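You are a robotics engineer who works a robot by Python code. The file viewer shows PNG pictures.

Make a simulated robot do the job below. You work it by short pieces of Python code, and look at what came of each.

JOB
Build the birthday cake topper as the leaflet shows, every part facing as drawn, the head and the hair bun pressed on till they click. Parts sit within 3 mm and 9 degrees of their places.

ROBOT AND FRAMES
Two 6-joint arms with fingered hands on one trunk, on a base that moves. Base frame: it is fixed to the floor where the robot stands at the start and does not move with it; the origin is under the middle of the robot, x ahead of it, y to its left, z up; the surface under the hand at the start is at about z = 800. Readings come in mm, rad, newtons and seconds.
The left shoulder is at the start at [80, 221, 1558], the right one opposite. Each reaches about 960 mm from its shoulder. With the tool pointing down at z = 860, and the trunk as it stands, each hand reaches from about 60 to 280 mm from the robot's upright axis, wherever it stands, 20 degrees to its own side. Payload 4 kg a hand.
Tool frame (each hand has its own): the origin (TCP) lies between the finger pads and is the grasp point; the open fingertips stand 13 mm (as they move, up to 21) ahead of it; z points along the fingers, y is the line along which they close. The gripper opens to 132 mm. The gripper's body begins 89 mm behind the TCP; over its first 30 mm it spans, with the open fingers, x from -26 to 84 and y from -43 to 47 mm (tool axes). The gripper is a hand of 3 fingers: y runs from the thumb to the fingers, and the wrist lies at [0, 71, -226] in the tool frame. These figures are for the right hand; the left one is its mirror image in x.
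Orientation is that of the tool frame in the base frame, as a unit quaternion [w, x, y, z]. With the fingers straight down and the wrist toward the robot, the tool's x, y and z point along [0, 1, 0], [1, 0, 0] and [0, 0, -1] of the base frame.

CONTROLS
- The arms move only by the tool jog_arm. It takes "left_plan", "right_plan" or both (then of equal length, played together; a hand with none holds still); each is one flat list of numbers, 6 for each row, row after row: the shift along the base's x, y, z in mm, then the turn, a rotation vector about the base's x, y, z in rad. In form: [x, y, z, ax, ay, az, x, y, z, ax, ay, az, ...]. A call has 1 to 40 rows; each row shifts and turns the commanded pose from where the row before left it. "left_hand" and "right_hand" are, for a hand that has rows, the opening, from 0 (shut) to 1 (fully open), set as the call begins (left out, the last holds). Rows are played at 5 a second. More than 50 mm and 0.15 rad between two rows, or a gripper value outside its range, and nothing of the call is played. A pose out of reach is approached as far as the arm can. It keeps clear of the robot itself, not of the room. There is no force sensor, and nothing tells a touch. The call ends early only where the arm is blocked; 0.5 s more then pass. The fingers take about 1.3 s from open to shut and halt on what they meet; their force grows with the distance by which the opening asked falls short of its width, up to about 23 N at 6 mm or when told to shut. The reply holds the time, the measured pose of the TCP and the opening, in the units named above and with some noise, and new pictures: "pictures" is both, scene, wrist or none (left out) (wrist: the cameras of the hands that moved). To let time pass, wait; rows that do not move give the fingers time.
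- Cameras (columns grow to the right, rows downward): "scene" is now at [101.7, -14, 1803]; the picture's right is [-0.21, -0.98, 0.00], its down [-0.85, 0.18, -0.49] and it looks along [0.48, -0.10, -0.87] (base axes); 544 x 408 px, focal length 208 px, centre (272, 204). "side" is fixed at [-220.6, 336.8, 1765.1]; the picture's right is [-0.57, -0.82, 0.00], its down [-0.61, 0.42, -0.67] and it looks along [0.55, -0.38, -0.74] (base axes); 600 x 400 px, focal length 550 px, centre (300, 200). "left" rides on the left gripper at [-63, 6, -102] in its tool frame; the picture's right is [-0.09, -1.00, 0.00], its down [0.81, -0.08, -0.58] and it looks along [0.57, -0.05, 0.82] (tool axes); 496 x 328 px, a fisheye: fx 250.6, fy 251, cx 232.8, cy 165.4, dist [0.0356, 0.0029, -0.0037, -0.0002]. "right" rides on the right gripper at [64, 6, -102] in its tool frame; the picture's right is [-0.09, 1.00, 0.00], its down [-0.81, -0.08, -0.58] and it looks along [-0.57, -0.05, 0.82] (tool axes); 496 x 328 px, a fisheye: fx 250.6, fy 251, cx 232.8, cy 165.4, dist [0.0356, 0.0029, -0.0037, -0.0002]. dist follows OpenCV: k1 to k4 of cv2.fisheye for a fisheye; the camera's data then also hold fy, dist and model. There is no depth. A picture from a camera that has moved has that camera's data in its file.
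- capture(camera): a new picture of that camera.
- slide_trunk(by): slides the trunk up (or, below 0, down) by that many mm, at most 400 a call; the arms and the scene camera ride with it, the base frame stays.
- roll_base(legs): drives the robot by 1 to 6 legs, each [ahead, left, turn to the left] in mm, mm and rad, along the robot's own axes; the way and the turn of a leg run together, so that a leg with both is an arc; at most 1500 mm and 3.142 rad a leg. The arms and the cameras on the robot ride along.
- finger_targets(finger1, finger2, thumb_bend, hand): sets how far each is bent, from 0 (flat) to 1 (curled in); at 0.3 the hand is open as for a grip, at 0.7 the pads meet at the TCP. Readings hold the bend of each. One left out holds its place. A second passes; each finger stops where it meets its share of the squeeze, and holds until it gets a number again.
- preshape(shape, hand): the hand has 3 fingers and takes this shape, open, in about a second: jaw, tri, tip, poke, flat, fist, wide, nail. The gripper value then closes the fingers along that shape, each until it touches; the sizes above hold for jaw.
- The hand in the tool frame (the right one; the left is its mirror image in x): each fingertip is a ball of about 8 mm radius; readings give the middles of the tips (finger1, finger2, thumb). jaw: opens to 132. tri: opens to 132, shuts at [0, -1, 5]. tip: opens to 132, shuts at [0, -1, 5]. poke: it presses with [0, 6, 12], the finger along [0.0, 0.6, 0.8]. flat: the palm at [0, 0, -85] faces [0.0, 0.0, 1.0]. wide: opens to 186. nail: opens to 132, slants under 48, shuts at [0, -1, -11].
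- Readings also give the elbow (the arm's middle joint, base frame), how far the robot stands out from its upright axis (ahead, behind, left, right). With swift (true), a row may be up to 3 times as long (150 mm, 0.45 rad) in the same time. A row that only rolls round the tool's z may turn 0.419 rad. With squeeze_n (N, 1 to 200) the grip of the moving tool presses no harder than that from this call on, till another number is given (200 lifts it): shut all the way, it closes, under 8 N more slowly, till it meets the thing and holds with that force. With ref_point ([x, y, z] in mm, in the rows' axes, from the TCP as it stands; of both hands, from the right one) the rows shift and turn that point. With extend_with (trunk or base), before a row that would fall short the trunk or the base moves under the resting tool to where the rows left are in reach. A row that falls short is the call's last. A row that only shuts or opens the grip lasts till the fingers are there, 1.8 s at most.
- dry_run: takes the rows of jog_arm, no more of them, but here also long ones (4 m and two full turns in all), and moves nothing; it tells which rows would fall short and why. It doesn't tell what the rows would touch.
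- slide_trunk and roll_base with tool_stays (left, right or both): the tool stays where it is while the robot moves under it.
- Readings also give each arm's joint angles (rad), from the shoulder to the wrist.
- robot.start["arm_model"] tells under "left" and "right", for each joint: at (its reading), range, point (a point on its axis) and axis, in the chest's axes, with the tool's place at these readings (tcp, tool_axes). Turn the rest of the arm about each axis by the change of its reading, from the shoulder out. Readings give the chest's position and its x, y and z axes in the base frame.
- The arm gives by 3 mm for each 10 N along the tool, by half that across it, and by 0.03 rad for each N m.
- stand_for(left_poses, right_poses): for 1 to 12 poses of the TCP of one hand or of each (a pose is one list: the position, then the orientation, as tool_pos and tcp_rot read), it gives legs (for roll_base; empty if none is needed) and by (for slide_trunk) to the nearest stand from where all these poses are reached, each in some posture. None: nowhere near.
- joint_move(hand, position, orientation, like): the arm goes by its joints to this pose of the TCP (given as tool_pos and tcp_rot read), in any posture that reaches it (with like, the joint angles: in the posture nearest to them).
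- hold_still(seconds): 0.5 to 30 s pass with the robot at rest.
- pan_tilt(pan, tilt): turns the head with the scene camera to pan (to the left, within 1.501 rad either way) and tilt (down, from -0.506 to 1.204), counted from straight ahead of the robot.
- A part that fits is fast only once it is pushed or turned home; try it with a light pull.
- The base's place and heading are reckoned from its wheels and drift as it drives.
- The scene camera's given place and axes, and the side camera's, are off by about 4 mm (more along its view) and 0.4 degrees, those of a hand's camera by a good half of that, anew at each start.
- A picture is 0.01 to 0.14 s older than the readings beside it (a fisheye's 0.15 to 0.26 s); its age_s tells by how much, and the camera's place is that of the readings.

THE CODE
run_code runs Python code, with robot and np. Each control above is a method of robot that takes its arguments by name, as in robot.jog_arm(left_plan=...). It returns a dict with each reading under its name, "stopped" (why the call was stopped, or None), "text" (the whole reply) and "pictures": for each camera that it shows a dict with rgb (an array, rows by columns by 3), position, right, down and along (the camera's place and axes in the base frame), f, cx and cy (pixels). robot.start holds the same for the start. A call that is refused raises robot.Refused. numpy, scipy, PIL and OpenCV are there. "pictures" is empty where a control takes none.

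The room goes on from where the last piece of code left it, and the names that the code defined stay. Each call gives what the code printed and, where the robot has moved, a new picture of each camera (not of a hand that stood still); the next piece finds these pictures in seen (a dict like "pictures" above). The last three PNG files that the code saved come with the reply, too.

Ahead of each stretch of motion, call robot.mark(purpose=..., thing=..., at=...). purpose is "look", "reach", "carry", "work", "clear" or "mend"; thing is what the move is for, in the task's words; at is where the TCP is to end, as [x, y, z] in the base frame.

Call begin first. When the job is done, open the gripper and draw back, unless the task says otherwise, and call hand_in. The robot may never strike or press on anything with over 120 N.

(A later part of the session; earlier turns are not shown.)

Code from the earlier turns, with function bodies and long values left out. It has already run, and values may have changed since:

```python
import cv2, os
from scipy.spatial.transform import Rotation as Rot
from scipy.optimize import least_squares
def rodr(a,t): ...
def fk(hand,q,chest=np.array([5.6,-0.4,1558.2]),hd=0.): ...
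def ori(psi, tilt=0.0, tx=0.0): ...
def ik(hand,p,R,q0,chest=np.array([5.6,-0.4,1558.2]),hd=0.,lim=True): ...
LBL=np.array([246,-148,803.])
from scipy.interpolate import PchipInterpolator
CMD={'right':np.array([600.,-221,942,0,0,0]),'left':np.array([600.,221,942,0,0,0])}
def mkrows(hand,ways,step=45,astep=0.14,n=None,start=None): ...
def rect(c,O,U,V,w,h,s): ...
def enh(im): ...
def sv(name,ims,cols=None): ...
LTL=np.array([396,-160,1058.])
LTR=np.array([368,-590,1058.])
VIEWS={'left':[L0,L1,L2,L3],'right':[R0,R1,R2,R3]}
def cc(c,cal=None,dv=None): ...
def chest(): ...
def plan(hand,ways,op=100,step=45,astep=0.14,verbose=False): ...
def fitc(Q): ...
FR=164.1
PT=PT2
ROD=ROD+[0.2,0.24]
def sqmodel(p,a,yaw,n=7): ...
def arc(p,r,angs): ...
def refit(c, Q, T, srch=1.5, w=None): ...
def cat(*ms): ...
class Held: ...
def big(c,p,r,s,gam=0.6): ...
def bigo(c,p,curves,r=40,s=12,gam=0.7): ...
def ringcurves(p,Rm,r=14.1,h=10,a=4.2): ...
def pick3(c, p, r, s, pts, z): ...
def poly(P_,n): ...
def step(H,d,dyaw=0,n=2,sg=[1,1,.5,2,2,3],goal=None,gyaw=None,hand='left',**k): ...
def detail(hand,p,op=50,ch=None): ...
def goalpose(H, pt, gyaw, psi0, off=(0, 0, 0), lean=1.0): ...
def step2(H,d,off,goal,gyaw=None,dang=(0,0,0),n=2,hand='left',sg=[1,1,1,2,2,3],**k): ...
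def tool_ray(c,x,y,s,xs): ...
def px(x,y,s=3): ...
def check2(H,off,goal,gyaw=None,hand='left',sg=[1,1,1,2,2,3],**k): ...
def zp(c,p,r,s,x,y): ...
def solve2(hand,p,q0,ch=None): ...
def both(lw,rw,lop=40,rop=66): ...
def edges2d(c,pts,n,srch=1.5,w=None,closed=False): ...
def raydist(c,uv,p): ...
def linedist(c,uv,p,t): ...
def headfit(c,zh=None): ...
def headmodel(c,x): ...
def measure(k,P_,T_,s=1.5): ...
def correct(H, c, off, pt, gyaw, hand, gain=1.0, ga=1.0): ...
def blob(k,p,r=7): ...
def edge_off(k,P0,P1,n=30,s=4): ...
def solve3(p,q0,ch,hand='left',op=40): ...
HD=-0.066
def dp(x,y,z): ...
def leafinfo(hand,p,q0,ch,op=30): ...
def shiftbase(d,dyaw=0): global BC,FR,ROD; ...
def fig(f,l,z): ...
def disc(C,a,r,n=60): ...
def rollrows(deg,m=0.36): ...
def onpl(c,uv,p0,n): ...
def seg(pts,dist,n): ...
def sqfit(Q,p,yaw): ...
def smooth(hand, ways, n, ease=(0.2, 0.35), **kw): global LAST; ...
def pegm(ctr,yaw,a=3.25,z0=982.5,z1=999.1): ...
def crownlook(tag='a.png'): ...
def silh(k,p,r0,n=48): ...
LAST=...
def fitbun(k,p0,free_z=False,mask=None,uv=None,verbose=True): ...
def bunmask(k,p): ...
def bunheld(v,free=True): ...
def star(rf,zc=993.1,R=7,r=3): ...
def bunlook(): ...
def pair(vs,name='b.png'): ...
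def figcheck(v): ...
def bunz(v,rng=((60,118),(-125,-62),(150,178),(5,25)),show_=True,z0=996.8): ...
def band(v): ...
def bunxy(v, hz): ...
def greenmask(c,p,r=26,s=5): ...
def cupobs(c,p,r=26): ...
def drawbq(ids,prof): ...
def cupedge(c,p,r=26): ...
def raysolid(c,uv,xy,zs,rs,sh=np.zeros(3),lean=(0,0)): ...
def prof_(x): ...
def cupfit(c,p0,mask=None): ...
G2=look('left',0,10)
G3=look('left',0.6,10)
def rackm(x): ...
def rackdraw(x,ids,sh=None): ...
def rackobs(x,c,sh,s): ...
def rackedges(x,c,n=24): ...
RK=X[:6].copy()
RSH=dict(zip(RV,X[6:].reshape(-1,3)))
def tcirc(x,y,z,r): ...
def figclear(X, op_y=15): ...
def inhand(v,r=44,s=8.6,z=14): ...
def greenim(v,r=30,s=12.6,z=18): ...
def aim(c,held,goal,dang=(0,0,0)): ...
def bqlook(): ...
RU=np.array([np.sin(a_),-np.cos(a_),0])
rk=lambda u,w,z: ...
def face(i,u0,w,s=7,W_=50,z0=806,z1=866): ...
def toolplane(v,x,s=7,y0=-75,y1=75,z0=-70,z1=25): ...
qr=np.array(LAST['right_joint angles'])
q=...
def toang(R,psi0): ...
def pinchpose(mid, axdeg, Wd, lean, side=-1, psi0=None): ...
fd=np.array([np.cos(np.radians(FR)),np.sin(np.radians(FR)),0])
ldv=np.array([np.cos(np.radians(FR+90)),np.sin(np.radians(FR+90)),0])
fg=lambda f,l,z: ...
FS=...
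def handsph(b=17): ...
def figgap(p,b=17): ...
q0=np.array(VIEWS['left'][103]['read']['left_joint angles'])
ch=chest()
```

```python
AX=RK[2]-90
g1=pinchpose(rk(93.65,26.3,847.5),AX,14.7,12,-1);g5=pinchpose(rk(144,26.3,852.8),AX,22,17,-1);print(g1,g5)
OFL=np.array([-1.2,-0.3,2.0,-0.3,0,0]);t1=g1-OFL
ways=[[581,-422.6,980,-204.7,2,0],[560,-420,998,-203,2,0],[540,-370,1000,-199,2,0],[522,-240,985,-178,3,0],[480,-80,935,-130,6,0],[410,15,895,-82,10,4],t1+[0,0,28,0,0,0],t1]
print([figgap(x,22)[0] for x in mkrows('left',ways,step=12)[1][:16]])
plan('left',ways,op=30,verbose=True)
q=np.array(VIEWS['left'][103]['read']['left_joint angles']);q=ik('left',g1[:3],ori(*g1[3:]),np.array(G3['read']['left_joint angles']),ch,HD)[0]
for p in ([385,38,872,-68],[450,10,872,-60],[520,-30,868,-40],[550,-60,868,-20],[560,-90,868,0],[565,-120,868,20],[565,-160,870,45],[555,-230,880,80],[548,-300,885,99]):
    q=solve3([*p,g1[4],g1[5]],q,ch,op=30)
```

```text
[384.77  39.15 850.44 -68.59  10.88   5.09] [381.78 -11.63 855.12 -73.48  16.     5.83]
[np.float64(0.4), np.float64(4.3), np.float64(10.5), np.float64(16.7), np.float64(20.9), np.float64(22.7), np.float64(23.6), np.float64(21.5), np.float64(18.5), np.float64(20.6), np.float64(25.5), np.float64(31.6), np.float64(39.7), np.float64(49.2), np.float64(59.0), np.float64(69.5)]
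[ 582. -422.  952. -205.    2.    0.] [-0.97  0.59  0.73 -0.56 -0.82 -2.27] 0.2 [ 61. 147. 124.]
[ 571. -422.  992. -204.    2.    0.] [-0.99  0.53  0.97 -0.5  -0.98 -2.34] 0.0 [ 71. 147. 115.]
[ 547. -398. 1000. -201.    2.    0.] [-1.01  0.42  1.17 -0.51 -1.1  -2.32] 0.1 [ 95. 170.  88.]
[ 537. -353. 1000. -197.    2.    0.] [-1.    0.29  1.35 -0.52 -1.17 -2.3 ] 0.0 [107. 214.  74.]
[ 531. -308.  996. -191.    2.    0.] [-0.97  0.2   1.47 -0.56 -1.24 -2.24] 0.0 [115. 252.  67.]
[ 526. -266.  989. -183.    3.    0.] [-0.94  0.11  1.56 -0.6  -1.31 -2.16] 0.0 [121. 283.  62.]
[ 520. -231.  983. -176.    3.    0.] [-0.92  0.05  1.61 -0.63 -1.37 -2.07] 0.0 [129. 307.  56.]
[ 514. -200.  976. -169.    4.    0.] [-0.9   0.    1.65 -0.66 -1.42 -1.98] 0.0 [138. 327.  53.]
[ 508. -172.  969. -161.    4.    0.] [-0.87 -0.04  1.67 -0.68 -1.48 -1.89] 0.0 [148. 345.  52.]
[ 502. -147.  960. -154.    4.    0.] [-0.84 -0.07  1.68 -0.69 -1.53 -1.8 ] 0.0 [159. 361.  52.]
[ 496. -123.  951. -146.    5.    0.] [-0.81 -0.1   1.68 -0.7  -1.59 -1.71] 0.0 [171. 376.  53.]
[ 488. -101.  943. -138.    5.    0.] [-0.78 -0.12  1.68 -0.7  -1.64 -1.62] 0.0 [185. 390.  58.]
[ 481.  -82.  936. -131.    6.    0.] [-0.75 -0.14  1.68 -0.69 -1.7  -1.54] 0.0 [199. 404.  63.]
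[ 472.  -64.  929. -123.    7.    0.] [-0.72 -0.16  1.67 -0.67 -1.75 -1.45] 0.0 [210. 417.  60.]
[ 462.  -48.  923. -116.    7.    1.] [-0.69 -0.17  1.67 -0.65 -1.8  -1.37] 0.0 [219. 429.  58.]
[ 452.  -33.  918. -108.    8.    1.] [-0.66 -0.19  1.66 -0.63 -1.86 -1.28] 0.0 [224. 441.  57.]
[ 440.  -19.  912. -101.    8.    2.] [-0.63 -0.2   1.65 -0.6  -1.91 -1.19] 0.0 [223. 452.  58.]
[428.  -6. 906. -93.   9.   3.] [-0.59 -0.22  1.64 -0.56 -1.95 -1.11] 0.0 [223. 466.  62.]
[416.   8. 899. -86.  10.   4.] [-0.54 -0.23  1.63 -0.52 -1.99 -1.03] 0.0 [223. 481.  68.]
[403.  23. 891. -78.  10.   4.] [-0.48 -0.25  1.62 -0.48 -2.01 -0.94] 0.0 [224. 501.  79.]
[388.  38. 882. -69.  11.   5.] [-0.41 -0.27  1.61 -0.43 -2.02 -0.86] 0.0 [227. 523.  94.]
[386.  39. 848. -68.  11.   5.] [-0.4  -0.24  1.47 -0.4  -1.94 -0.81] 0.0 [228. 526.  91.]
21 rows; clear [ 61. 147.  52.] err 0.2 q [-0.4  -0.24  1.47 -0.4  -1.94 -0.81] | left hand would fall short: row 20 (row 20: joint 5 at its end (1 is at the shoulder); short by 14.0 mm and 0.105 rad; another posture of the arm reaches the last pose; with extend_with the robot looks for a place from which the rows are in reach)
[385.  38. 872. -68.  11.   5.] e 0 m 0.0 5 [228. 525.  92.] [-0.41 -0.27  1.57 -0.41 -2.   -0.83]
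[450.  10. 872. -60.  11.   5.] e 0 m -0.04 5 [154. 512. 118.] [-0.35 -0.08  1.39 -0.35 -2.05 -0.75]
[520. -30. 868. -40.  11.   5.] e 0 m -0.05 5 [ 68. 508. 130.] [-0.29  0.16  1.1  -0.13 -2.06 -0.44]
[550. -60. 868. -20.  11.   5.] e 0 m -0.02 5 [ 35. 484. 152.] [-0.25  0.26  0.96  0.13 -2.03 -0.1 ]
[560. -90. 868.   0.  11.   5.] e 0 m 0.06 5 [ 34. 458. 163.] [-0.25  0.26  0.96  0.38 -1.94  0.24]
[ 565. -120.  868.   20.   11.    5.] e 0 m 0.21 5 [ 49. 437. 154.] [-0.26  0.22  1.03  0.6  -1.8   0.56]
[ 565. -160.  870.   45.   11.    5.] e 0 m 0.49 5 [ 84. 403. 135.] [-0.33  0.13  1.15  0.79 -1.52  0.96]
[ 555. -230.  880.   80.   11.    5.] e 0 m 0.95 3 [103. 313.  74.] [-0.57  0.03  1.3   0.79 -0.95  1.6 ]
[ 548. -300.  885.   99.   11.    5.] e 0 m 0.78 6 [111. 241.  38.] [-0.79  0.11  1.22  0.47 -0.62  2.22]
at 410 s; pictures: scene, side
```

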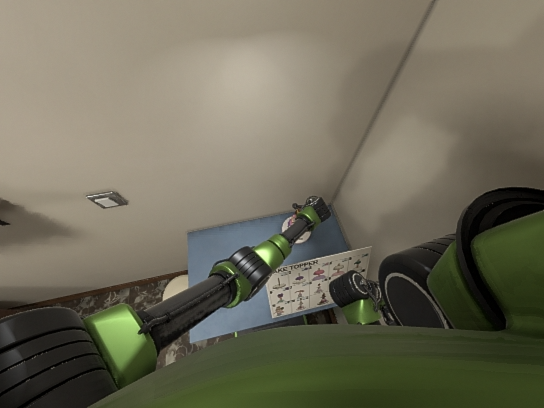

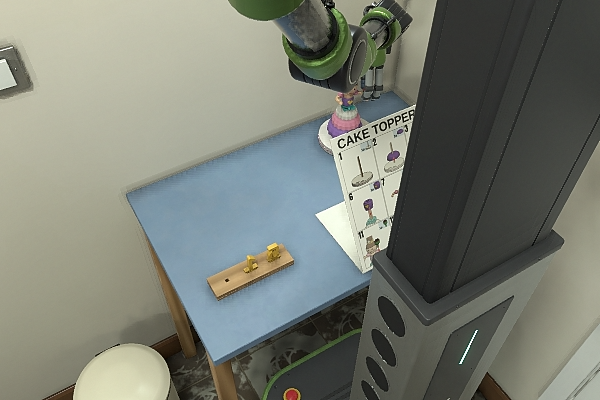

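```python
for lean in (23,25,27):
  for nm,l,z,Wd,u,zr in(('1',-17-3.4,851.1,14.7,93.65,847.5),('5',17+1.3,856.1,22,144,852.8)):
    p=pinchpose(fg(72,l,z),FR-90,Wd,lean,1);print(nm,lean,'fig',figgap(p,Wd/2+8),figgap(p+[0,0,8,0,0,0],Wd/2+12),figgap(p+[0,0,20,0,0,0]),end=' ');solve3(p,q0,ch,op=30)
    g=pinchpose(rk(u,26.3,zr),AX,Wd,lean,1);q=solve3(g,np.array(G3['read']['left_joint angles']),ch,op=30);q=solve3(g+[0,0,25,0,0,0],q,ch,op=30)
print()
for p in ([385,38,878,-121],[440,30,876,-100],[490,10,872,-75],[520,-20,870,-50],[545,-60,868,-25],[555,-100,868,0],[555,-170,872,22],[550,-260,885,42],[548,-330,885,47]):
    q=solve3([*p,g[4],g[5]],q,ch,op=30)
```

```text
1 23 fig (np.float64(5.5), 22, 2) (np.float64(4.6), 22, 2) (np.float64(6.3), 22, 2) [ 555. -357.  857.   47.   21.  -10.] e 0 m 0.46 3 [122. 197.  50.] [-0.84  0.35  0.81  0.64 -0.83  1.28]
[ 375.   40.  854. -120.   21.  -10.] e 0 m 0.4 5 [254. 525.  83.] [-0.45 -0.31  1.56 -0.53 -1.6  -1.6 ]
[ 375.   40.  879. -120.   21.  -10.] e 0 m 0.34 5 [254. 525.  88.] [-0.45 -0.34  1.66 -0.53 -1.66 -1.64]
5 23 fig (np.float64(5.6), 22, 4) (np.float64(7.5), 7, 11) (np.float64(14.4), 7, 10) [ 545. -393.  862.   53.   22.   -8.] e 0 m 0.36 3 [134. 157.  49.] [-0.91  0.42  0.71  0.66 -0.71  1.37]
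[ 371.  -11.  859. -115.   22.   -8.] e 0 m 0.25 5 [249. 472.  34.] [-0.62 -0.24  1.51 -0.45 -1.76 -1.4 ]
[ 371.  -11.  884. -115.   22.   -8.] e 0 m 0.18 5 [249. 472.  43.] [-0.62 -0.26  1.61 -0.46 -1.83 -1.43]
1 25 fig (np.float64(9.9), 22, 2) (np.float64(9.2), 22, 2) (np.float64(10.9), 22, 2) [ 555. -356.  857.   47.   23.  -11.] e 0 m 0.49 3 [125. 198.  45.] [-0.85  0.33  0.84  0.63 -0.8   1.28]
[ 375.   40.  854. -121.   23.  -11.] e 0 m 0.39 5 [246. 525.  85.] [-0.44 -0.29  1.54 -0.52 -1.62 -1.63]
[ 375.   40.  879. -121.   23.  -11.] e 0 m 0.33 5 [246. 525.  89.] [-0.44 -0.32  1.64 -0.52 -1.68 -1.67]
5 25 fig (np.float64(6.4), 7, 11) (np.float64(8.1), 7, 11) (np.float64(14.9), 7, 10) [ 545. -393.  862.   53.   23.   -9.] e 0 m 0.39 3 [136. 157.  41.] [-0.92  0.4   0.74  0.64 -0.68  1.38]
[ 372.  -11.  859. -115.   23.   -9.] e 0 m 0.23 5 [242. 472.  37.] [-0.61 -0.22  1.49 -0.45 -1.77 -1.43]
[ 372.  -11.  884. -115.   23.   -9.] e 0 m 0.17 5 [241. 472.  44.] [-0.61 -0.24  1.59 -0.45 -1.84 -1.46]
1 27 fig (np.float64(11.9), 7, 12) (np.float64(13.8), 22, 2) (np.float64(15.5), 22, 2) [ 555. -356.  857.   47.   24.  -12.] e 0 m 0.51 3 [127. 198.  39.] [-0.86  0.31  0.86  0.61 -0.77  1.28]
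[ 375.   40.  854. -121.   24.  -12.] e 0 m 0.37 5 [239. 525.  87.] [-0.42 -0.27  1.52 -0.51 -1.64 -1.66]
[ 375.   40.  879. -121.   24.  -12.] e 0 m 0.31 5 [239. 525.  91.] [-0.42 -0.3   1.62 -0.51 -1.7  -1.7 ]
5 27 fig (np.float64(6.9), 7, 11) (np.float64(8.8), 7, 11) (np.float64(15.4), 7, 10) [ 544. -393.  862.   52.   25.  -10.] e 0 m 0.41 3 [138. 157.  34.] [-0.93  0.38  0.76  0.62 -0.65  1.38]
[ 372.  -11.  859. -116.   25.  -10.] e 0 m 0.22 5 [234. 472.  40.] [-0.59 -0.2   1.46 -0.44 -1.79 -1.46]
[ 372.  -11.  884. -116.   25.  -10.] e 0 m 0.15 5 [234. 472.  47.] [-0.59 -0.22  1.56 -0.45 -1.85 -1.49]

[ 385.   38.  878. -121.   25.  -10.] e 0 m 0.29 5 [230. 514.  82.] [-0.45 -0.26  1.58 -0.55 -1.72 -1.69]
[ 440.   30.  876. -100.   25.  -10.] e 0 m 0.19 5 [153. 541. 142.] [-0.27 -0.1   1.42 -0.47 -1.82 -1.53]
[490.  10. 872. -75.  25. -10.] e 0 m 0.1 5 [ 93. 558. 178.] [-0.15  0.05  1.24 -0.3  -1.91 -1.22]
[520. -20. 870. -50.  25. -10.] e 0 m 0.05 5 [ 72. 547. 163.] [-0.1   0.11  1.17 -0.05 -1.95 -0.83]
[545. -60. 868. -25.  25. -10.] e 0 m 0.1 5 [ 73. 523. 150.] [-0.11  0.11  1.16  0.24 -1.91 -0.38]
[ 555. -100.  868.    0.   25.  -10.] e 0 m 0.26 5 [101. 477. 141.] [-0.17  0.03  1.25  0.51 -1.74  0.09]
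[ 555. -170.  872.   22.   25.  -10.] e 0 m 0.57 5 [117. 404. 103.] [-0.38 -0.01  1.32  0.68 -1.43  0.57]
[ 550. -260.  885.   42.   25.  -10.] e 0 m 0.94 5 [132. 301.  48.] [-0.67  0.03  1.31  0.67 -1.07  1.1 ]
[ 548. -330.  885.   47.   25.  -10.] e 0 m 0.79 3 [134. 226.  42.] [-0.82  0.17  1.14  0.62 -0.9   1.29]
at 410 s; pictures: none, as the robot has not moved
```

```python
def figgap(p,b=17,hand='left'):
    H_=handsph(b)
    if hand=='right': H_[:,0]*=-1
    H_=np.vstack([H_,[[x,y,-97,10] for x in (-18,18) for y in (-33,-15,0,18,37)]])
    P=np.array(p[:3])+H_[:,:3]@ori(*p[3:]).T;D=np.linalg.norm(P[:,None]-FS[None,:,:3],axis=2)-H_[:,3:]-FS[None,:,3];i,j=np.unravel_index(D.argmin(),D.shape);return round(float(D.min()),1),int(i),int(j)
qr=np.array(LAST['right_joint angles']);print(qr,CMD['right'],LAST['right_tool_pos'],LAST['right_shape'])
qs=ik('right',np.array([546,-356,880.]),ori(98),np.array([-0.26,-0.06,0,1.44,-0.7,-1.46,-1.4]),ch,HD)[0];qk=np.array([-1.07,0.09,0,1.18,0.69,-0.93,1.9])
for lean in (0,4):
  for nm,l,z,Wd,u,zr in(('1',-17-3.4,851.1,14.7,93.65,847.5),('5',17+1.3,856.1,22,144,852.8)):
    p=pinchpose(fg(72,l,z),FR-90,Wd,lean,-1);print(nm,lean,'fig',figgap(p,Wd/2+12,'right'),figgap(p+[0,0,25,0,0,0],Wd/2+12,'right'),end=' ');leafinfo('right',p,qs,ch)
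    g=pinchpose(rk(u,26.3,zr),AX,Wd,lean,-1);leafinfo('right',g,qk,ch)
```

```text
[-0.1  -0.99  0.    2.46 -0.93 -1.8  -1.84] [ 157.6 -466.3 1087.    90.9  -26.    12. ] [155.9, -468.9, 1090.4] jaw
1 0 fig (16.0, 23, 0) (12.6, 17, 5) [ 546. -354.  855.   99.    0.    0.] e 0 m 0.61 5 [129. 169.  30.] [-0.27 -0.04  1.34 -0.71 -1.4  -1.36]
   limit 13 [ 410. -310. 1116.   33.    1.]
[384.  39. 852. -69.   0.   0.] e 0 m 0.8 0 [273. 179.  48.] [-1.07  0.09  1.17  0.7  -0.94  1.88]
   limit 14 [ 354. -113. 1109.   33.    1.]
5 0 fig (2.2, 23, 4) (16.2, 23, 4) [ 536. -391.  860.   94.    0.    0.] e 0 m 0.61 5 [137. 146.  31.] [-0.17 -0.07  1.38 -0.71 -1.4  -1.38]
   limit 13 [ 403. -333. 1119.   33.    1.]
[381. -12. 857. -74.   0.   0.] e 0 m 0.86 0 [271. 165.  17.] [-1.01 -0.05  1.36  0.68 -0.95  1.93]
   limit 16 [ 367. -125. 1098.   44.    1.]
1 4 fig (18.6, 14, 12) (15.1, 17, 5) [ 546. -354.  855.   99.    4.    2.] e 0 m 0.64 5 [137. 168.  24.] [-0.29 -0.07  1.36 -0.75 -1.37 -1.29]
   limit 13 [ 396. -308. 1114.   33.    1.]
[384.  39. 851. -69.   4.   2.] e 0 m 0.78 3 [260. 182.  42.] [-1.03  0.12  1.13  0.77 -0.99  1.84]
   limit 14 [ 367. -112. 1108.   33.    1.]
5 4 fig (9.1, 23, 4) (21.7, 23, 4) [ 535. -391.  860.   94.    4.    1.] e 0 m 0.64 5 [146. 147.  26.] [-0.19 -0.11  1.41 -0.74 -1.36 -1.31]
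   limit 13 [ 389. -331. 1117.   33.    1.]
[381. -12. 857. -74.   4.   1.] e 0 m 0.9 0 [264. 168.  10.] [-0.97 -0.02  1.32  0.74 -1.01  1.91]
   limit 16 [ 381. -124. 1096.   44.    1.]
at 410 s; pictures: none, as the robot has not moved
```

```python
g1=pinchpose(rk(93.65,26.3,847.5),AX,14.7,0,-1);print(g1)
print(LTL,LTR,LBL)
t1=g1-np.array([-1.5,-1.0,2.2,-0.3,0,0])
rw=[[195,-390,1080,72,-22,-10],[245,-270,1055,38,-12,-32],[290,-140,1010,-5,-3,-28],[335,-30,955,-45,0,-8],[378,36,895,-67,0,0],t1+[0,0,26,0,0,0],t1]
plan('right',rw,op=40,verbose=True)
lw=[[581,-422.6,980,-204.7,2,0],[560,-420,998,-203,2,0],[540,-370,1000,-199,2,0],[528,-220,1000,-190,0,0],[490,0,990,-170,0,0],[400,220,980,-145,0,0],[340,330,980,-130,0,0]]
plan('left',lw,op=30,verbose=True)
```

```text
[384.02  39.2  851.7  -69.07   0.     0.  ]
[ 396. -160. 1058.] [ 368. -590. 1058.] [ 246. -148.  803.]
[ 158. -466. 1087.   91.  -26.   12.] [-0.17 -0.98  2.45 -0.92 -1.86 -1.81] 0.0 [419.  60. 171.]
[ 167. -449. 1086.   87.  -25.    6.] [ 0.02 -0.92  2.47 -0.86 -1.83 -1.91] 0.3 [401.  70. 164.]
[ 175. -431. 1085.   83.  -24.    1.] [ 0.14 -0.87  2.48 -0.78 -1.86 -1.94] 0.1 [387.  82. 159.]
[ 184. -413. 1083.   78.  -23.   -4.] [ 0.23 -0.84  2.49 -0.7  -1.91 -1.94] 0.0 [379.  97. 154.]
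[ 193. -395. 1081.   73.  -22.   -9.] [ 0.29 -0.82  2.49 -0.62 -1.95 -1.9 ] 0.0 [375. 113. 145.]
[ 201. -376. 1078.   68.  -21.  -13.] [ 0.35 -0.82  2.49 -0.52 -1.97 -1.83] 0.0 [377. 131. 137.]
[ 210. -357. 1075.   63.  -20.  -18.] [ 0.41 -0.84  2.5  -0.42 -1.96 -1.75] 0.0 [384. 146. 130.]
[ 218. -337. 1071.   58.  -18.  -23.] [ 0.48 -0.88  2.5  -0.31 -1.92 -1.66] 0.0 [396. 149. 125.]
[ 226. -317. 1067.   52.  -16.  -27.] [ 0.51 -0.93  2.5  -0.21 -1.86 -1.54] 0.0 [410. 155. 120.]
[ 234. -297. 1062.   46.  -14.  -30.] [ 0.42 -0.99  2.49 -0.1  -1.79 -1.32] 0.3 [425. 168. 113.]
[ 242. -277. 1057.   40.  -13.  -32.] [-0.06 -1.04  2.48  0.07 -1.7  -0.72] 0.1 [427. 152. 104.]
[ 250. -257. 1052.   34.  -11.  -32.] [-0.86 -1.01  2.47  0.22 -1.56  0.17] 0.1 [422. -55.  95.]
[ 257. -237. 1045.   28.   -9.  -32.] [-1.24 -0.93  2.44  0.22 -1.52  0.67] 0.0 [417. -92.  86.]
[ 264. -216. 1039.   21.   -8.  -31.] [-1.38 -0.83  2.4   0.21 -1.55  0.94] 0.3 [412. -76.  77.]
[ 271. -195. 1031.   14.   -6.  -31.] [-1.43 -0.72  2.35  0.2  -1.6   1.12] 0.0 [408. -47.  67.]
[ 278. -175. 1024.    7.   -5.  -30.] [-1.44 -0.62  2.29  0.2  -1.65  1.26] 0.0 [403. -16.  58.]
[ 284. -155. 1016.    0.   -4.  -29.] [-1.43 -0.53  2.23  0.21 -1.67  1.38] 0.0 [398.  15.  49.]
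[ 291. -136. 1009.   -6.   -3.  -28.] [-1.41 -0.45  2.16  0.22 -1.69  1.47] 0.0 [391.  44.  41.]
[ 298. -119. 1001.  -12.   -2.  -26.] [-1.37 -0.38  2.09  0.25 -1.69  1.55] 0.0 [383.  70.  40.]
[ 304. -102.  994.  -19.   -2.  -23.] [-1.33 -0.31  2.03  0.3  -1.68  1.62] 0.0 [374.  94.  44.]
[310. -86. 987. -25.  -1. -20.] [-1.27 -0.26  1.97  0.36 -1.66  1.68] 0.0 [366. 115.  43.]
[317. -70. 978. -31.  -1. -16.] [-1.22 -0.21  1.9   0.42 -1.63  1.73] 0.0 [357. 133.  45.]
[324. -53. 969. -37.  -0. -12.] [-1.18 -0.17  1.84  0.48 -1.57  1.78] 0.0 [342. 148.  51.]
[332. -36. 959. -43.  -0.  -9.] [-1.14 -0.13  1.76  0.53 -1.5   1.82] 0.0 [326. 157.  61.]
[342. -17. 947. -49.   0.  -6.] [-1.12 -0.09  1.68  0.56 -1.4   1.87] 0.0 [312. 161.  74.]
[354.   5. 932. -57.   0.  -3.] [-1.09 -0.05  1.59  0.6  -1.29  1.92] 0.0 [298. 166.  86.]
[368.  25. 913. -63.   0.  -1.] [-1.08  0.    1.47  0.64 -1.16  1.95] 0.0 [287. 170.  75.]
[382.  38. 888. -68.   0.   0.] [-1.07  0.05  1.33  0.66 -1.04  1.95] 0.0 [275. 175.  64.]
[386.  40. 850. -69.   0.   0.] [-1.06  0.1   1.16  0.71 -0.94  1.86] 0.0 [272. 180.  47.]
28 rows; clear [272. -92.  40.] err 0.3 q [-1.06  0.1   1.16  0.71 -0.94  1.86] | right hand would fall short: row 3, 4, 5, 6, 7, 8, 11, 12, 13, 14, 15, 16, 17, 18, 19, 20, 21, 22, 23, 24, 25, 26, 27 (row 3: the arm would meet the robot's body; short by 9.0 mm and 0.052 rad; another posture of the arm reaches the last pose; with extend_with
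[ 582. -422.  952. -205.    2.    0.] [-0.97  0.59  0.73 -0.56 -0.82 -2.27] 0.2 [ 61. 147. 124.]
[ 569. -422.  994. -204.    2.    0.] [-0.99  0.52  0.98 -0.5  -0.99 -2.34] 0.0 [ 73. 147. 112.]
[ 545. -393. 1000. -200.    2.    0.] [-1.01  0.4   1.19 -0.52 -1.11 -2.31] 0.1 [ 98. 175.  86.]
[ 537. -346. 1000. -197.    2.    0.] [-0.99  0.28  1.38 -0.51 -1.17 -2.32] 0.0 [107. 221.  74.]
[ 534. -302. 1000. -195.    1.    0.] [-0.94  0.17  1.53 -0.5  -1.2  -2.33] 0.0 [113. 266.  68.]
[ 531. -257. 1000. -192.    0.    0.] [-0.89  0.06  1.66 -0.48 -1.21 -2.35] 0.0 [117. 312.  63.]
[ 527. -213. 1000. -189.    0.    0.] [-0.83 -0.04  1.76 -0.47 -1.21 -2.36] 0.0 [124. 354.  57.]
[ 522. -168.  999. -186.    0.    0.] [-0.77 -0.13  1.86 -0.48 -1.21 -2.36] 0.0 [132. 394.  49.]
[ 515. -124.  997. -182.    0.    0.] [-0.7  -0.22  1.93 -0.48 -1.2  -2.35] 0.0 [141. 433.  49.]
[ 507.  -80.  994. -178.    0.    0.] [-0.62 -0.3   2.   -0.47 -1.18 -2.36] 0.0 [152. 471.  69.]
[ 498.  -36.  992. -174.    0.    0.] [-0.52 -0.38  2.05 -0.47 -1.14 -2.37] 0.0 [164. 509. 100.]
[ 488.    7.  990. -169.    0.    0.] [-0.39 -0.46  2.09 -0.45 -1.09 -2.4 ] 0.0 [178. 546. 134.]
[ 476.   49.  987. -165.    0.    0.] [-0.24 -0.53  2.12 -0.42 -1.03 -2.46] 0.1 [194. 582. 168.]
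[ 460.   90.  985. -160.    0.    0.] [-0.06 -0.59  2.15 -0.36 -0.95 -2.56] 0.1 [214. 616. 204.]
[ 442.  131.  983. -156.    0.    0.] [ 0.17 -0.63  2.16 -0.27 -0.88 -2.72] 0.2 [237. 581. 239.]
[ 423.  172.  981. -151.    0.    0.] [ 0.43 -0.65  2.17 -0.13 -0.83 -2.95] 0.2 [261. 530. 275.]
[ 404.  212.  980. -146.    0.    0.] [ 0.7  -0.64  2.16  0.03 -0.83 -3.02] 53.4 [284. 488. 298.]
[ 384.  252.  980. -141.    0.    0.] [ 0.94 -0.6   2.15  0.16 -0.87 -3.02] 115.8 [306. 467. 273.]
[ 362.  291.  980. -135.    0.    0.] [ 1.14 -0.53  2.13  0.23 -0.93 -3.02] 155.5 [332. 468. 245.]
[ 340.  330.  980. -130.    0.    0.] [ 1.3  -0.46  2.09  0.27 -0.98 -3.02] 175.5 [358. 484. 230.]
19 rows; clear [ 61. 147.  49.] err 175.5 q [ 1.3  -0.46  2.09  0.27 -0.98 -3.02] | left hand would fall short: row 15, 16, 17, 18, 19 (row 15: the arm would meet the robot's body; short by 31.0 mm and 0.052 rad; another posture of the arm reaches the last pose; with extend_with the robot looks for a place from which the rows are in reach)
at 410 s; pictures: scene, side
```

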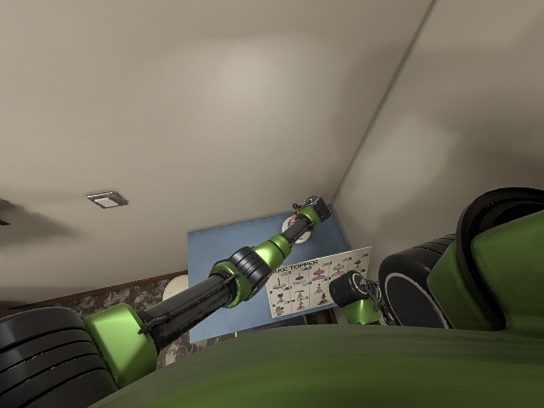

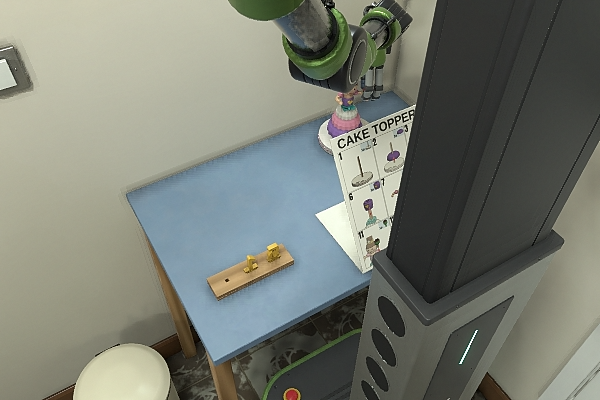

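```python
rw=[[250,-440,1108,92,-27,6],[385,-370,1112,92,-26,-2],[485,-270,1060,82,-20,-10],[535,-150,950,48,-8,-18],[520,-45,900,-8,0,-10],[440,25,892,-55,0,-1],t1+[2,0,28,0,0,0],t1]
plan('right',rw,op=40,verbose=True)
lw=[[581,-422.6,980,-204.7,2,0],[560,-420,998,-203,2,0],[540,-370,1000,-199,2,0],[528,-220,1000,-185,0,0],[500,0,990,-148,0,0],[440,170,975,-112,0,0],[385,290,965,-92,0,0]]
plan('left',lw,op=30,verbose=True)
```

```text
[ 158. -466. 1087.   91.  -26.   12.] [-0.17 -0.98  2.45 -0.92 -1.86 -1.81] 0.0 [419.  60. 171.]
[ 196. -457. 1098.   92.  -27.    9.] [-0.13 -0.84  2.47 -0.93 -1.93 -1.96] 0.1 [378.  69. 149.]
[ 234. -445. 1106.   92.  -27.    7.] [-0.13 -0.7   2.45 -0.93 -2.03 -2.06] 0.0 [337.  81. 130.]
[ 272. -431. 1109.   92.  -27.    5.] [-0.15 -0.57  2.41 -0.93 -2.03 -2.12] 33.7 [298.  90.  84.]
[ 310. -414. 1111.   92.  -27.    3.] [-0.19 -0.43  2.36 -0.93 -2.03 -2.14] 67.0 [258. 104.  46.]
[ 347. -395. 1112.   92.  -26.    0.] [-0.22 -0.31  2.29 -0.92 -2.03 -2.14] 96.2 [221. 123.  39.]
[ 380. -373. 1112.   92.  -26.   -2.] [-0.26 -0.2   2.22 -0.9  -2.03 -2.12] 119.8 [187. 145.  66.]
[ 412. -349. 1108.   91.  -25.   -4.] [-0.29 -0.11  2.13 -0.84 -2.03 -2.05] 136.8 [157. 167.  99.]
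[ 442. -322. 1094.   89.  -24.   -6.] [-0.31 -0.03  2.04 -0.74 -2.03 -1.89] 143.8 [131. 169. 113.]
[ 469. -293. 1076.   85.  -22.   -8.] [-0.33  0.02  1.94 -0.61 -2.03 -1.7 ] 139.9 [111. 171. 104.]
[ 487. -266. 1057.   81.  -20.  -10.] [-0.35  0.04  1.87 -0.49 -2.03 -1.5 ] 129.3 [101. 172.  98.]
[ 502. -241. 1036.   76.  -17.  -12.] [-0.37  0.05  1.8  -0.36 -2.03 -1.28] 109.5 [ 97. 172.  95.]
[ 515. -215. 1011.   70.  -15.  -14.] [-0.4   0.05  1.72 -0.24 -2.03 -1.05] 78.7 [ 98. 172.  91.]
[ 525. -190.  986.   62.  -12.  -16.] [-0.44  0.05  1.65 -0.14 -2.03 -0.82] 43.2 [103. 172.  78.]
[ 533. -168.  964.   55.  -10.  -18.] [-0.48  0.05  1.59 -0.07 -2.03 -0.59] 11.4 [111. 173.  63.]
[ 535. -149.  949.   48.   -8.  -18.] [-0.53  0.05  1.54 -0.01 -2.   -0.39] 0.0 [120. 173.  61.]
[ 535. -132.  940.   41.   -6.  -18.] [-0.58  0.07  1.5   0.03 -1.97 -0.21] 0.0 [127. 174.  71.]
[ 534. -117.  931.   34.   -5.  -17.] [-0.63  0.09  1.45  0.08 -1.94 -0.03] 0.0 [133. 176.  73.]
[ 532. -103.  923.   27.   -4.  -16.] [-0.67  0.11  1.4   0.13 -1.92  0.15] 0.0 [137. 178.  72.]
[531. -90. 916.  19.  -2. -15.] [-0.71  0.15  1.34  0.17 -1.89  0.31] 0.0 [138. 181.  71.]
[528. -78. 910.  12.  -1. -14.] [-0.74  0.18  1.27  0.23 -1.86  0.47] 0.0 [138. 184.  70.]
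[526. -66. 906.   5.  -1. -12.] [-0.76  0.22  1.21  0.29 -1.82  0.62] 0.0 [137. 187.  70.]
[523. -55. 902.  -2.  -0. -11.] [-0.77  0.25  1.16  0.35 -1.78  0.75] 0.0 [135. 189.  71.]
[519. -43. 900.  -9.   0. -10.] [-0.78  0.27  1.12  0.41 -1.73  0.87] 0.0 [134. 191.  71.]
[514. -31. 898. -16.   0.  -8.] [-0.79  0.28  1.09  0.47 -1.68  0.99] 0.0 [136. 192.  72.]
[505. -20. 897. -24.   0.  -7.] [-0.81  0.28  1.08  0.53 -1.62  1.11] 0.0 [141. 193.  72.]
[494.  -9. 896. -31.   0.  -5.] [-0.82  0.27  1.09  0.58 -1.56  1.23] 0.0 [149. 192.  71.]
[480.   2. 896. -38.   0.  -4.] [-0.85  0.25  1.12  0.63 -1.49  1.35] 0.0 [161. 191.  69.]
[464.  12. 895. -45.   0.  -2.] [-0.87  0.22  1.15  0.67 -1.4   1.46] 0.0 [178. 189.  64.]
[447.  21. 893. -52.   0.  -1.] [-0.91  0.18  1.2   0.69 -1.31  1.59] 0.0 [198. 186.  60.]
[423.  31. 890. -60.   0.  -1.] [-0.97  0.13  1.25  0.69 -1.18  1.74] 0.0 [228. 182.  57.]
[392.  39. 882. -68.   0.  -0.] [-1.05  0.08  1.29  0.67 -1.03  1.92] 0.0 [266. 178.  59.]
[386.  40. 850. -69.   0.   0.] [-1.06  0.1   1.16  0.71 -0.94  1.86] 0.0 [272. 180.  47.]
32 rows; clear [97. 60. 39.] err 143.8 q [-1.06  0.1   1.16  0.71 -0.94  1.86] | right hand would fall short: row 3, 4, 5, 6, 7, 8, 9, 10, 11, 12, 13, 14, 15, 16, 17, 18, 19, 20, 21, 22, 23, 24, 25, 26, 27, 28, 29, 30 (row 3: joint 5 at its end (1 is at the shoulder); short by 37.0 mm and 0.035 rad; another posture of the arm reaches the l
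[ 582. -422.  952. -205.    2.    0.] [-0.97  0.59  0.73 -0.56 -0.82 -2.27] 0.2 [ 61. 147. 124.]
[ 571. -422.  993. -204.    2.    0.] [-0.99  0.53  0.97 -0.5  -0.99 -2.34] 0.0 [ 72. 147. 114.]
[ 546. -396. 1000. -201.    2.    0.] [-1.01  0.41  1.17 -0.52 -1.1  -2.32] 0.1 [ 96. 171.  87.]
[ 537. -351. 1000. -197.    2.    0.] [-0.99  0.29  1.36 -0.52 -1.17 -2.31] 0.0 [107. 216.  75.]
[ 534. -308. 1000. -194.    1.    0.] [-0.95  0.18  1.5  -0.52 -1.21 -2.3 ] 0.0 [112. 259.  69.]
[ 531. -265. 1000. -190.    0.    0.] [-0.91  0.09  1.63 -0.51 -1.24 -2.29] 0.0 [116. 301.  64.]
[ 528. -222. 1000. -185.    0.    0.] [-0.86 -0.01  1.73 -0.52 -1.26 -2.27] 0.0 [122. 340.  59.]
[ 524. -179.  999. -180.    0.    0.] [-0.8  -0.09  1.82 -0.54 -1.28 -2.23] 0.0 [129. 376.  52.]
[ 519. -135.  998. -173.    0.    0.] [-0.74 -0.16  1.89 -0.56 -1.31 -2.17] 0.0 [137. 411.  49.]
[ 514.  -92.  996. -165.    0.    0.] [-0.67 -0.24  1.94 -0.59 -1.33 -2.12] 0.0 [147. 445.  60.]
[ 508.  -49.  993. -157.    0.    0.] [-0.58 -0.3   1.99 -0.61 -1.34 -2.06] 0.0 [159. 478.  83.]
[ 502.   -8.  991. -150.    0.    0.] [-0.49 -0.35  2.02 -0.62 -1.35 -2.02] 0.0 [172. 510. 111.]
[ 493.   30.  988. -142.    0.    0.] [-0.38 -0.4   2.05 -0.63 -1.35 -1.98] 0.0 [188. 540. 139.]
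[ 482.   66.  985. -134.    0.    0.] [-0.27 -0.44  2.07 -0.64 -1.34 -1.95] 0.0 [208. 569. 167.]
[ 468.  101.  981. -126.    0.    0.] [-0.15 -0.48  2.08 -0.65 -1.33 -1.92] 0.0 [231. 597. 195.]
[ 454.  136.  978. -119.    0.    0.] [-0.   -0.51  2.09 -0.65 -1.3  -1.92] 0.0 [252. 612. 223.]
[ 439.  173.  975. -111.    0.    0.] [ 0.17 -0.53  2.09 -0.64 -1.26 -1.95] 0.0 [269. 585. 249.]
[ 422.  211.  972. -105.    0.    0.] [ 0.37 -0.53  2.08 -0.62 -1.21 -2.01] 0.0 [288. 556. 277.]
[404. 250. 968. -98.   0.   0.] [ 0.58 -0.51  2.06 -0.59 -1.15 -2.09] 0.0 [304. 530. 288.]
[385. 290. 965. -92.   0.   0.] [ 0.77 -0.48  2.03 -0.56 -1.11 -2.18] 0.0 [318. 516. 274.]
19 rows; clear [ 61. 147.  49.] err 0.2 q [ 0.77 -0.48  2.03 -0.56 -1.11 -2.18] | left hand would fall short: row 17, 18, 19 (row 17: the arm would meet the robot's body; short by 20.0 mm and 0.052 rad; no clear posture reaches the last pose from here; it does with the base 100.0 mm ahead and 0.0 to the left; it does with the tool turned by
at 410 s; pictures: scene, side
```

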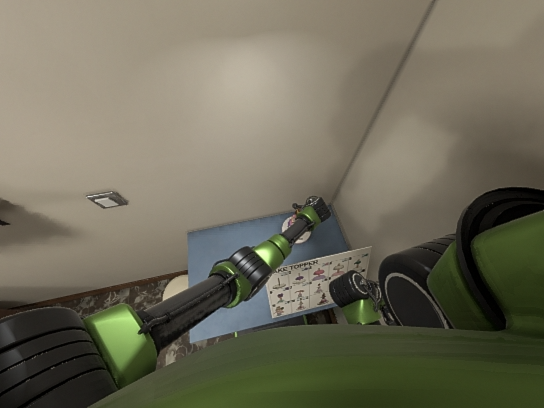

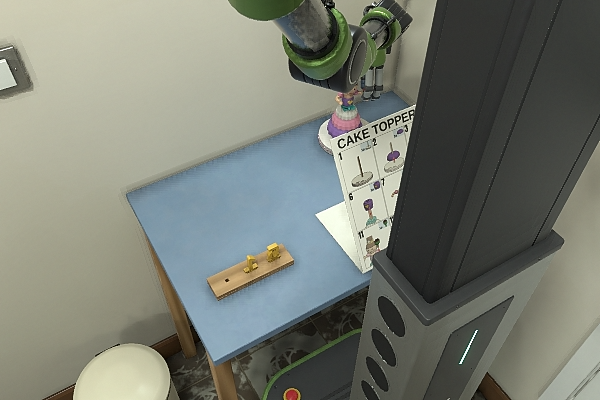

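```python
def q7(q): return np.array([q[0],q[1],0,*q[2:]],float)
def jways(hand,qs,n=14,a0=None):
    qs=np.array([q7(q) for q in qs]);T=np.r_[0,np.cumsum(np.linalg.norm(np.diff(qs,axis=0),axis=1))];f=PchipInterpolator(T,qs);out=[];a=CMD[hand][3:] if a0 is None else a0
    for t in np.linspace(0,T[-1],n+1)[1:]:
        P_,R_,_,_=fk(hand,f(t),chest(),HD);a=least_squares(lambda a:Rot.from_matrix(ori(*a)@R_.T).as_rotvec(),a).x;out.append(np.r_[P_,a])
    return out
rw=jways('right',[[-0.15,-0.98,2.45,-0.92,-1.84,-1.82],[-0.3,-0.48,2.36,-0.78,-1.65,-1.5],[-0.47,-0.12,1.97,-0.45,-1.68,-0.95],[-0.68,0.08,1.48,0.1,-1.72,0.1],[-0.9,0.14,1.28,0.58,-1.38,1.3],[-1.045,0.07,1.3,0.67,-1.04,1.9]],10)+[t1+[0,0,18,0,0,0],t1]
plan('right',rw,op=40,verbose=True)
lw=[[581,-422.6,980,-204.7,2,0],[560,-420,998,-203,2,0],[540,-370,1000,-199,2,0],[530,-220,1000,-185,0,0],[515,0,985,-145,0,0],[485,150,965,-105,0,0],[455,265,950,-70,0,0]]
plan('left',lw,op=30)
```

```text
[ 158. -466. 1087.   91.  -26.   12.] [-0.17 -0.98  2.45 -0.92 -1.86 -1.81] 0.0 [419.  60. 171.]
[ 204. -464. 1085.   94.  -19.   12.] [-0.2  -0.92  2.46 -0.92 -1.82 -1.77] 0.1 [401.  65. 148.]
[ 249. -458. 1084.   95.  -13.   11.] [-0.22 -0.85  2.47 -0.91 -1.78 -1.75] 0.0 [383.  74. 109.]
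[ 292. -449. 1083.   97.   -7.   10.] [-0.23 -0.79  2.46 -0.89 -1.75 -1.71] 0.0 [364.  84.  72.]
[ 334. -437. 1082.   98.   -1.    9.] [-0.24 -0.72  2.45 -0.87 -1.72 -1.68] 0.0 [338.  96.  36.]
[ 374. -424. 1082.   98.    5.    8.] [-0.25 -0.65  2.42 -0.85 -1.69 -1.63] 0.0 [309. 110.  11.]
[ 413. -410. 1082.   98.   10.    6.] [-0.26 -0.58  2.39 -0.82 -1.66 -1.59] 0.0 [280. 124.  24.]
[ 453. -390. 1084.   97.   15.    4.] [-0.28 -0.51  2.36 -0.79 -1.64 -1.52] 0.0 [248. 129.  58.]
[ 491. -365. 1087.   95.   21.    0.] [-0.31 -0.44  2.32 -0.75 -1.63 -1.43] 0.0 [212. 132.  84.]
[ 525. -336. 1090.   93.   25.   -4.] [-0.35 -0.36  2.27 -0.7  -1.64 -1.34] 0.0 [180. 137.  86.]
[ 552. -306. 1089.   90.   25.   -9.] [-0.38 -0.28  2.21 -0.65 -1.67 -1.29] 0.0 [155. 146.  94.]
[ 577. -271. 1078.   85.   25.  -16.] [-0.41 -0.2   2.12 -0.57 -1.69 -1.18] 0.0 [134. 155.  97.]
[ 595. -235. 1061.   79.   24.  -22.] [-0.44 -0.15  2.02 -0.49 -1.68 -1.04] 0.0 [119. 163.  96.]
[ 603. -205. 1046.   74.   23.  -27.] [-0.48 -0.11  1.95 -0.43 -1.68 -0.9 ] 0.0 [114. 164.  93.]
[ 607. -177. 1032.   68.   19.  -31.] [-0.51 -0.07  1.87 -0.35 -1.68 -0.77] 0.0 [108. 166.  91.]
[ 610. -152. 1016.   62.   15.  -34.] [-0.54 -0.03  1.79 -0.27 -1.69 -0.63] 0.0 [103. 168.  90.]
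[ 607. -131. 1000.   56.   10.  -35.] [-0.58  0.01  1.71 -0.2  -1.72 -0.48] 0.0 [ 99. 171.  92.]
[ 601. -113.  983.   49.    5.  -35.] [-0.6   0.03  1.63 -0.12 -1.73 -0.34] 0.0 [100. 172.  88.]
[593. -98. 968.  43.   1. -35.] [-0.63  0.05  1.58 -0.04 -1.71 -0.19] 0.0 [103. 173.  84.]
[583. -85. 955.  36.  -2. -33.] [-0.65  0.06  1.53  0.03 -1.71 -0.04] 0.0 [108. 174.  81.]
[570. -74. 944.  29.  -5. -30.] [-0.68  0.08  1.48  0.1  -1.72  0.11] 0.0 [116. 176.  78.]
[559. -64. 934.  22.  -7. -28.] [-0.71  0.09  1.44  0.17 -1.71  0.26] 0.0 [124. 177.  76.]
[549. -54. 926.  15.  -9. -25.] [-0.73  0.1   1.41  0.24 -1.68  0.4 ] 0.0 [132. 178.  75.]
[538. -44. 919.   7. -10. -23.] [-0.76  0.11  1.38  0.31 -1.65  0.53] 0.0 [142. 179.  73.]
[528. -34. 914.   0. -11. -20.] [-0.78  0.12  1.35  0.36 -1.62  0.67] 0.0 [152. 180.  70.]
[518. -25. 909.  -7. -11. -18.] [-0.81  0.13  1.32  0.41 -1.58  0.81] 0.0 [161. 181.  67.]
[507. -15. 905. -15. -11. -15.] [-0.83  0.14  1.3   0.47 -1.53  0.94] 0.0 [170. 182.  64.]
[496.  -6. 902. -22. -11. -13.] [-0.85  0.14  1.29  0.52 -1.47  1.06] 0.0 [181. 182.  62.]
[483.   3. 900. -29. -10. -10.] [-0.88  0.14  1.29  0.56 -1.42  1.19] 0.0 [194. 182.  61.]
[470.  12. 899. -37.  -9.  -8.] [-0.91  0.14  1.28  0.59 -1.36  1.33] 0.0 [206. 182.  61.]
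[454.  20. 898. -44.  -7.  -6.] [-0.94  0.13  1.28  0.61 -1.3   1.47] 0.0 [217. 182.  62.]
[437.  27. 895. -52.  -5.  -4.] [-0.97  0.12  1.29  0.64 -1.23  1.61] 0.0 [230. 181.  61.]
[417.  32. 892. -60.  -3.  -1.] [-1.    0.09  1.3   0.66 -1.14  1.75] 0.0 [246. 179.  60.]
[397.  37. 885. -66.  -1.   0.] [-1.04  0.07  1.3   0.67 -1.05  1.88] 0.0 [263. 177.  59.]
[386.  40. 850. -69.   0.   0.] [-1.06  0.1   1.16  0.71 -0.94  1.86] 0.0 [272. 180.  47.]
34 rows; clear [99. 60. 11.] err 0.1 q [-1.06  0.1   1.16  0.71 -0.94  1.86] | right hand would fall short: row 8, 9, 10, 11, 12, 13, 14, 15, 16, 17, 18, 19, 20, 21, 22, 23, 24, 25, 26, 27, 28, 29, 32, 33, 34 (row 8: the arm would meet the other arm; short by 47.0 mm and 0.122 rad; another posture of the arm reaches the last pose; with e
21 rows; clear [ 61. 147.  55.] err 0.2 q [ 0.48 -0.28  1.85 -0.7  -1.53 -1.62] | every row is in reach
at 410 s; pictures: scene, side
```

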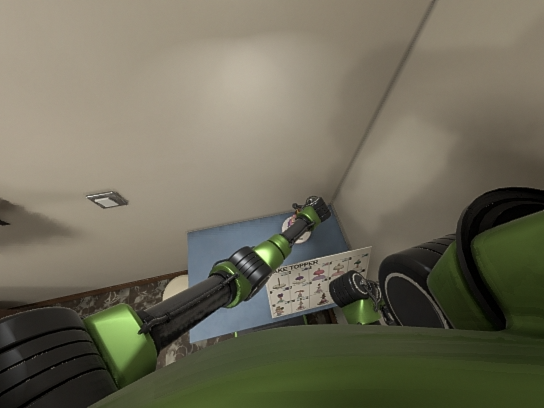

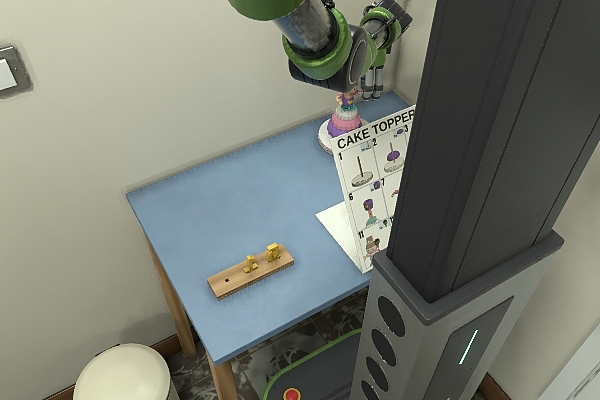

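```python
robot.mark(purpose='clear',thing='bouquet',at=[455,265,950])
smooth('left',lw,28,ease=(0.3,0.15))
rw2=[np.array(w) for w in rw]
for w in rw2[:4]: w[2]+=26*np.exp(-((w[0]-380)/130)**2)
print(np.round(rw2))
plan('right',rw2,op=60)
```

```text
max row 39.0 0.121
t 416.8 stop None pos [455.2, 265.0, 953.1] dpos [0.2 0.  3.1] drot [-0.21 -0.15 -0.3 ] open 28.8 chest [137.0, -126.0, 1584.3] q [ 0.49 -0.29  1.87 -0.69 -1.53 -1.63]
[[ 409. -411. 1107.   98.    9.    7.]
 [ 542. -318. 1096.   91.   25.   -7.]
 [ 599. -221. 1056.   77.   24.  -24.]
 [ 610. -149. 1015.   61.   14.  -34.]
 [ 594. -100.  970.   44.    2.  -35.]
 [ 563.  -68.  938.   25.   -6.  -29.]
 [ 531.  -37.  915.    2.  -11.  -21.]
 [ 495.   -6.  902.  -22.  -11.  -13.]
 [ 452.   21.  897.  -45.   -7.   -6.]
 [ 393.   38.  883.  -67.   -1.    0.]
 [ 386.   40.  868.  -69.    0.    0.]
 [ 386.   40.  850.  -69.    0.    0.]]
34 rows; clear [99. 60. 33.] err 0.1 q [-1.06  0.1   1.16  0.71 -0.94  1.86] | every row is in reach
at 417 s; pictures: scene, left, side
```

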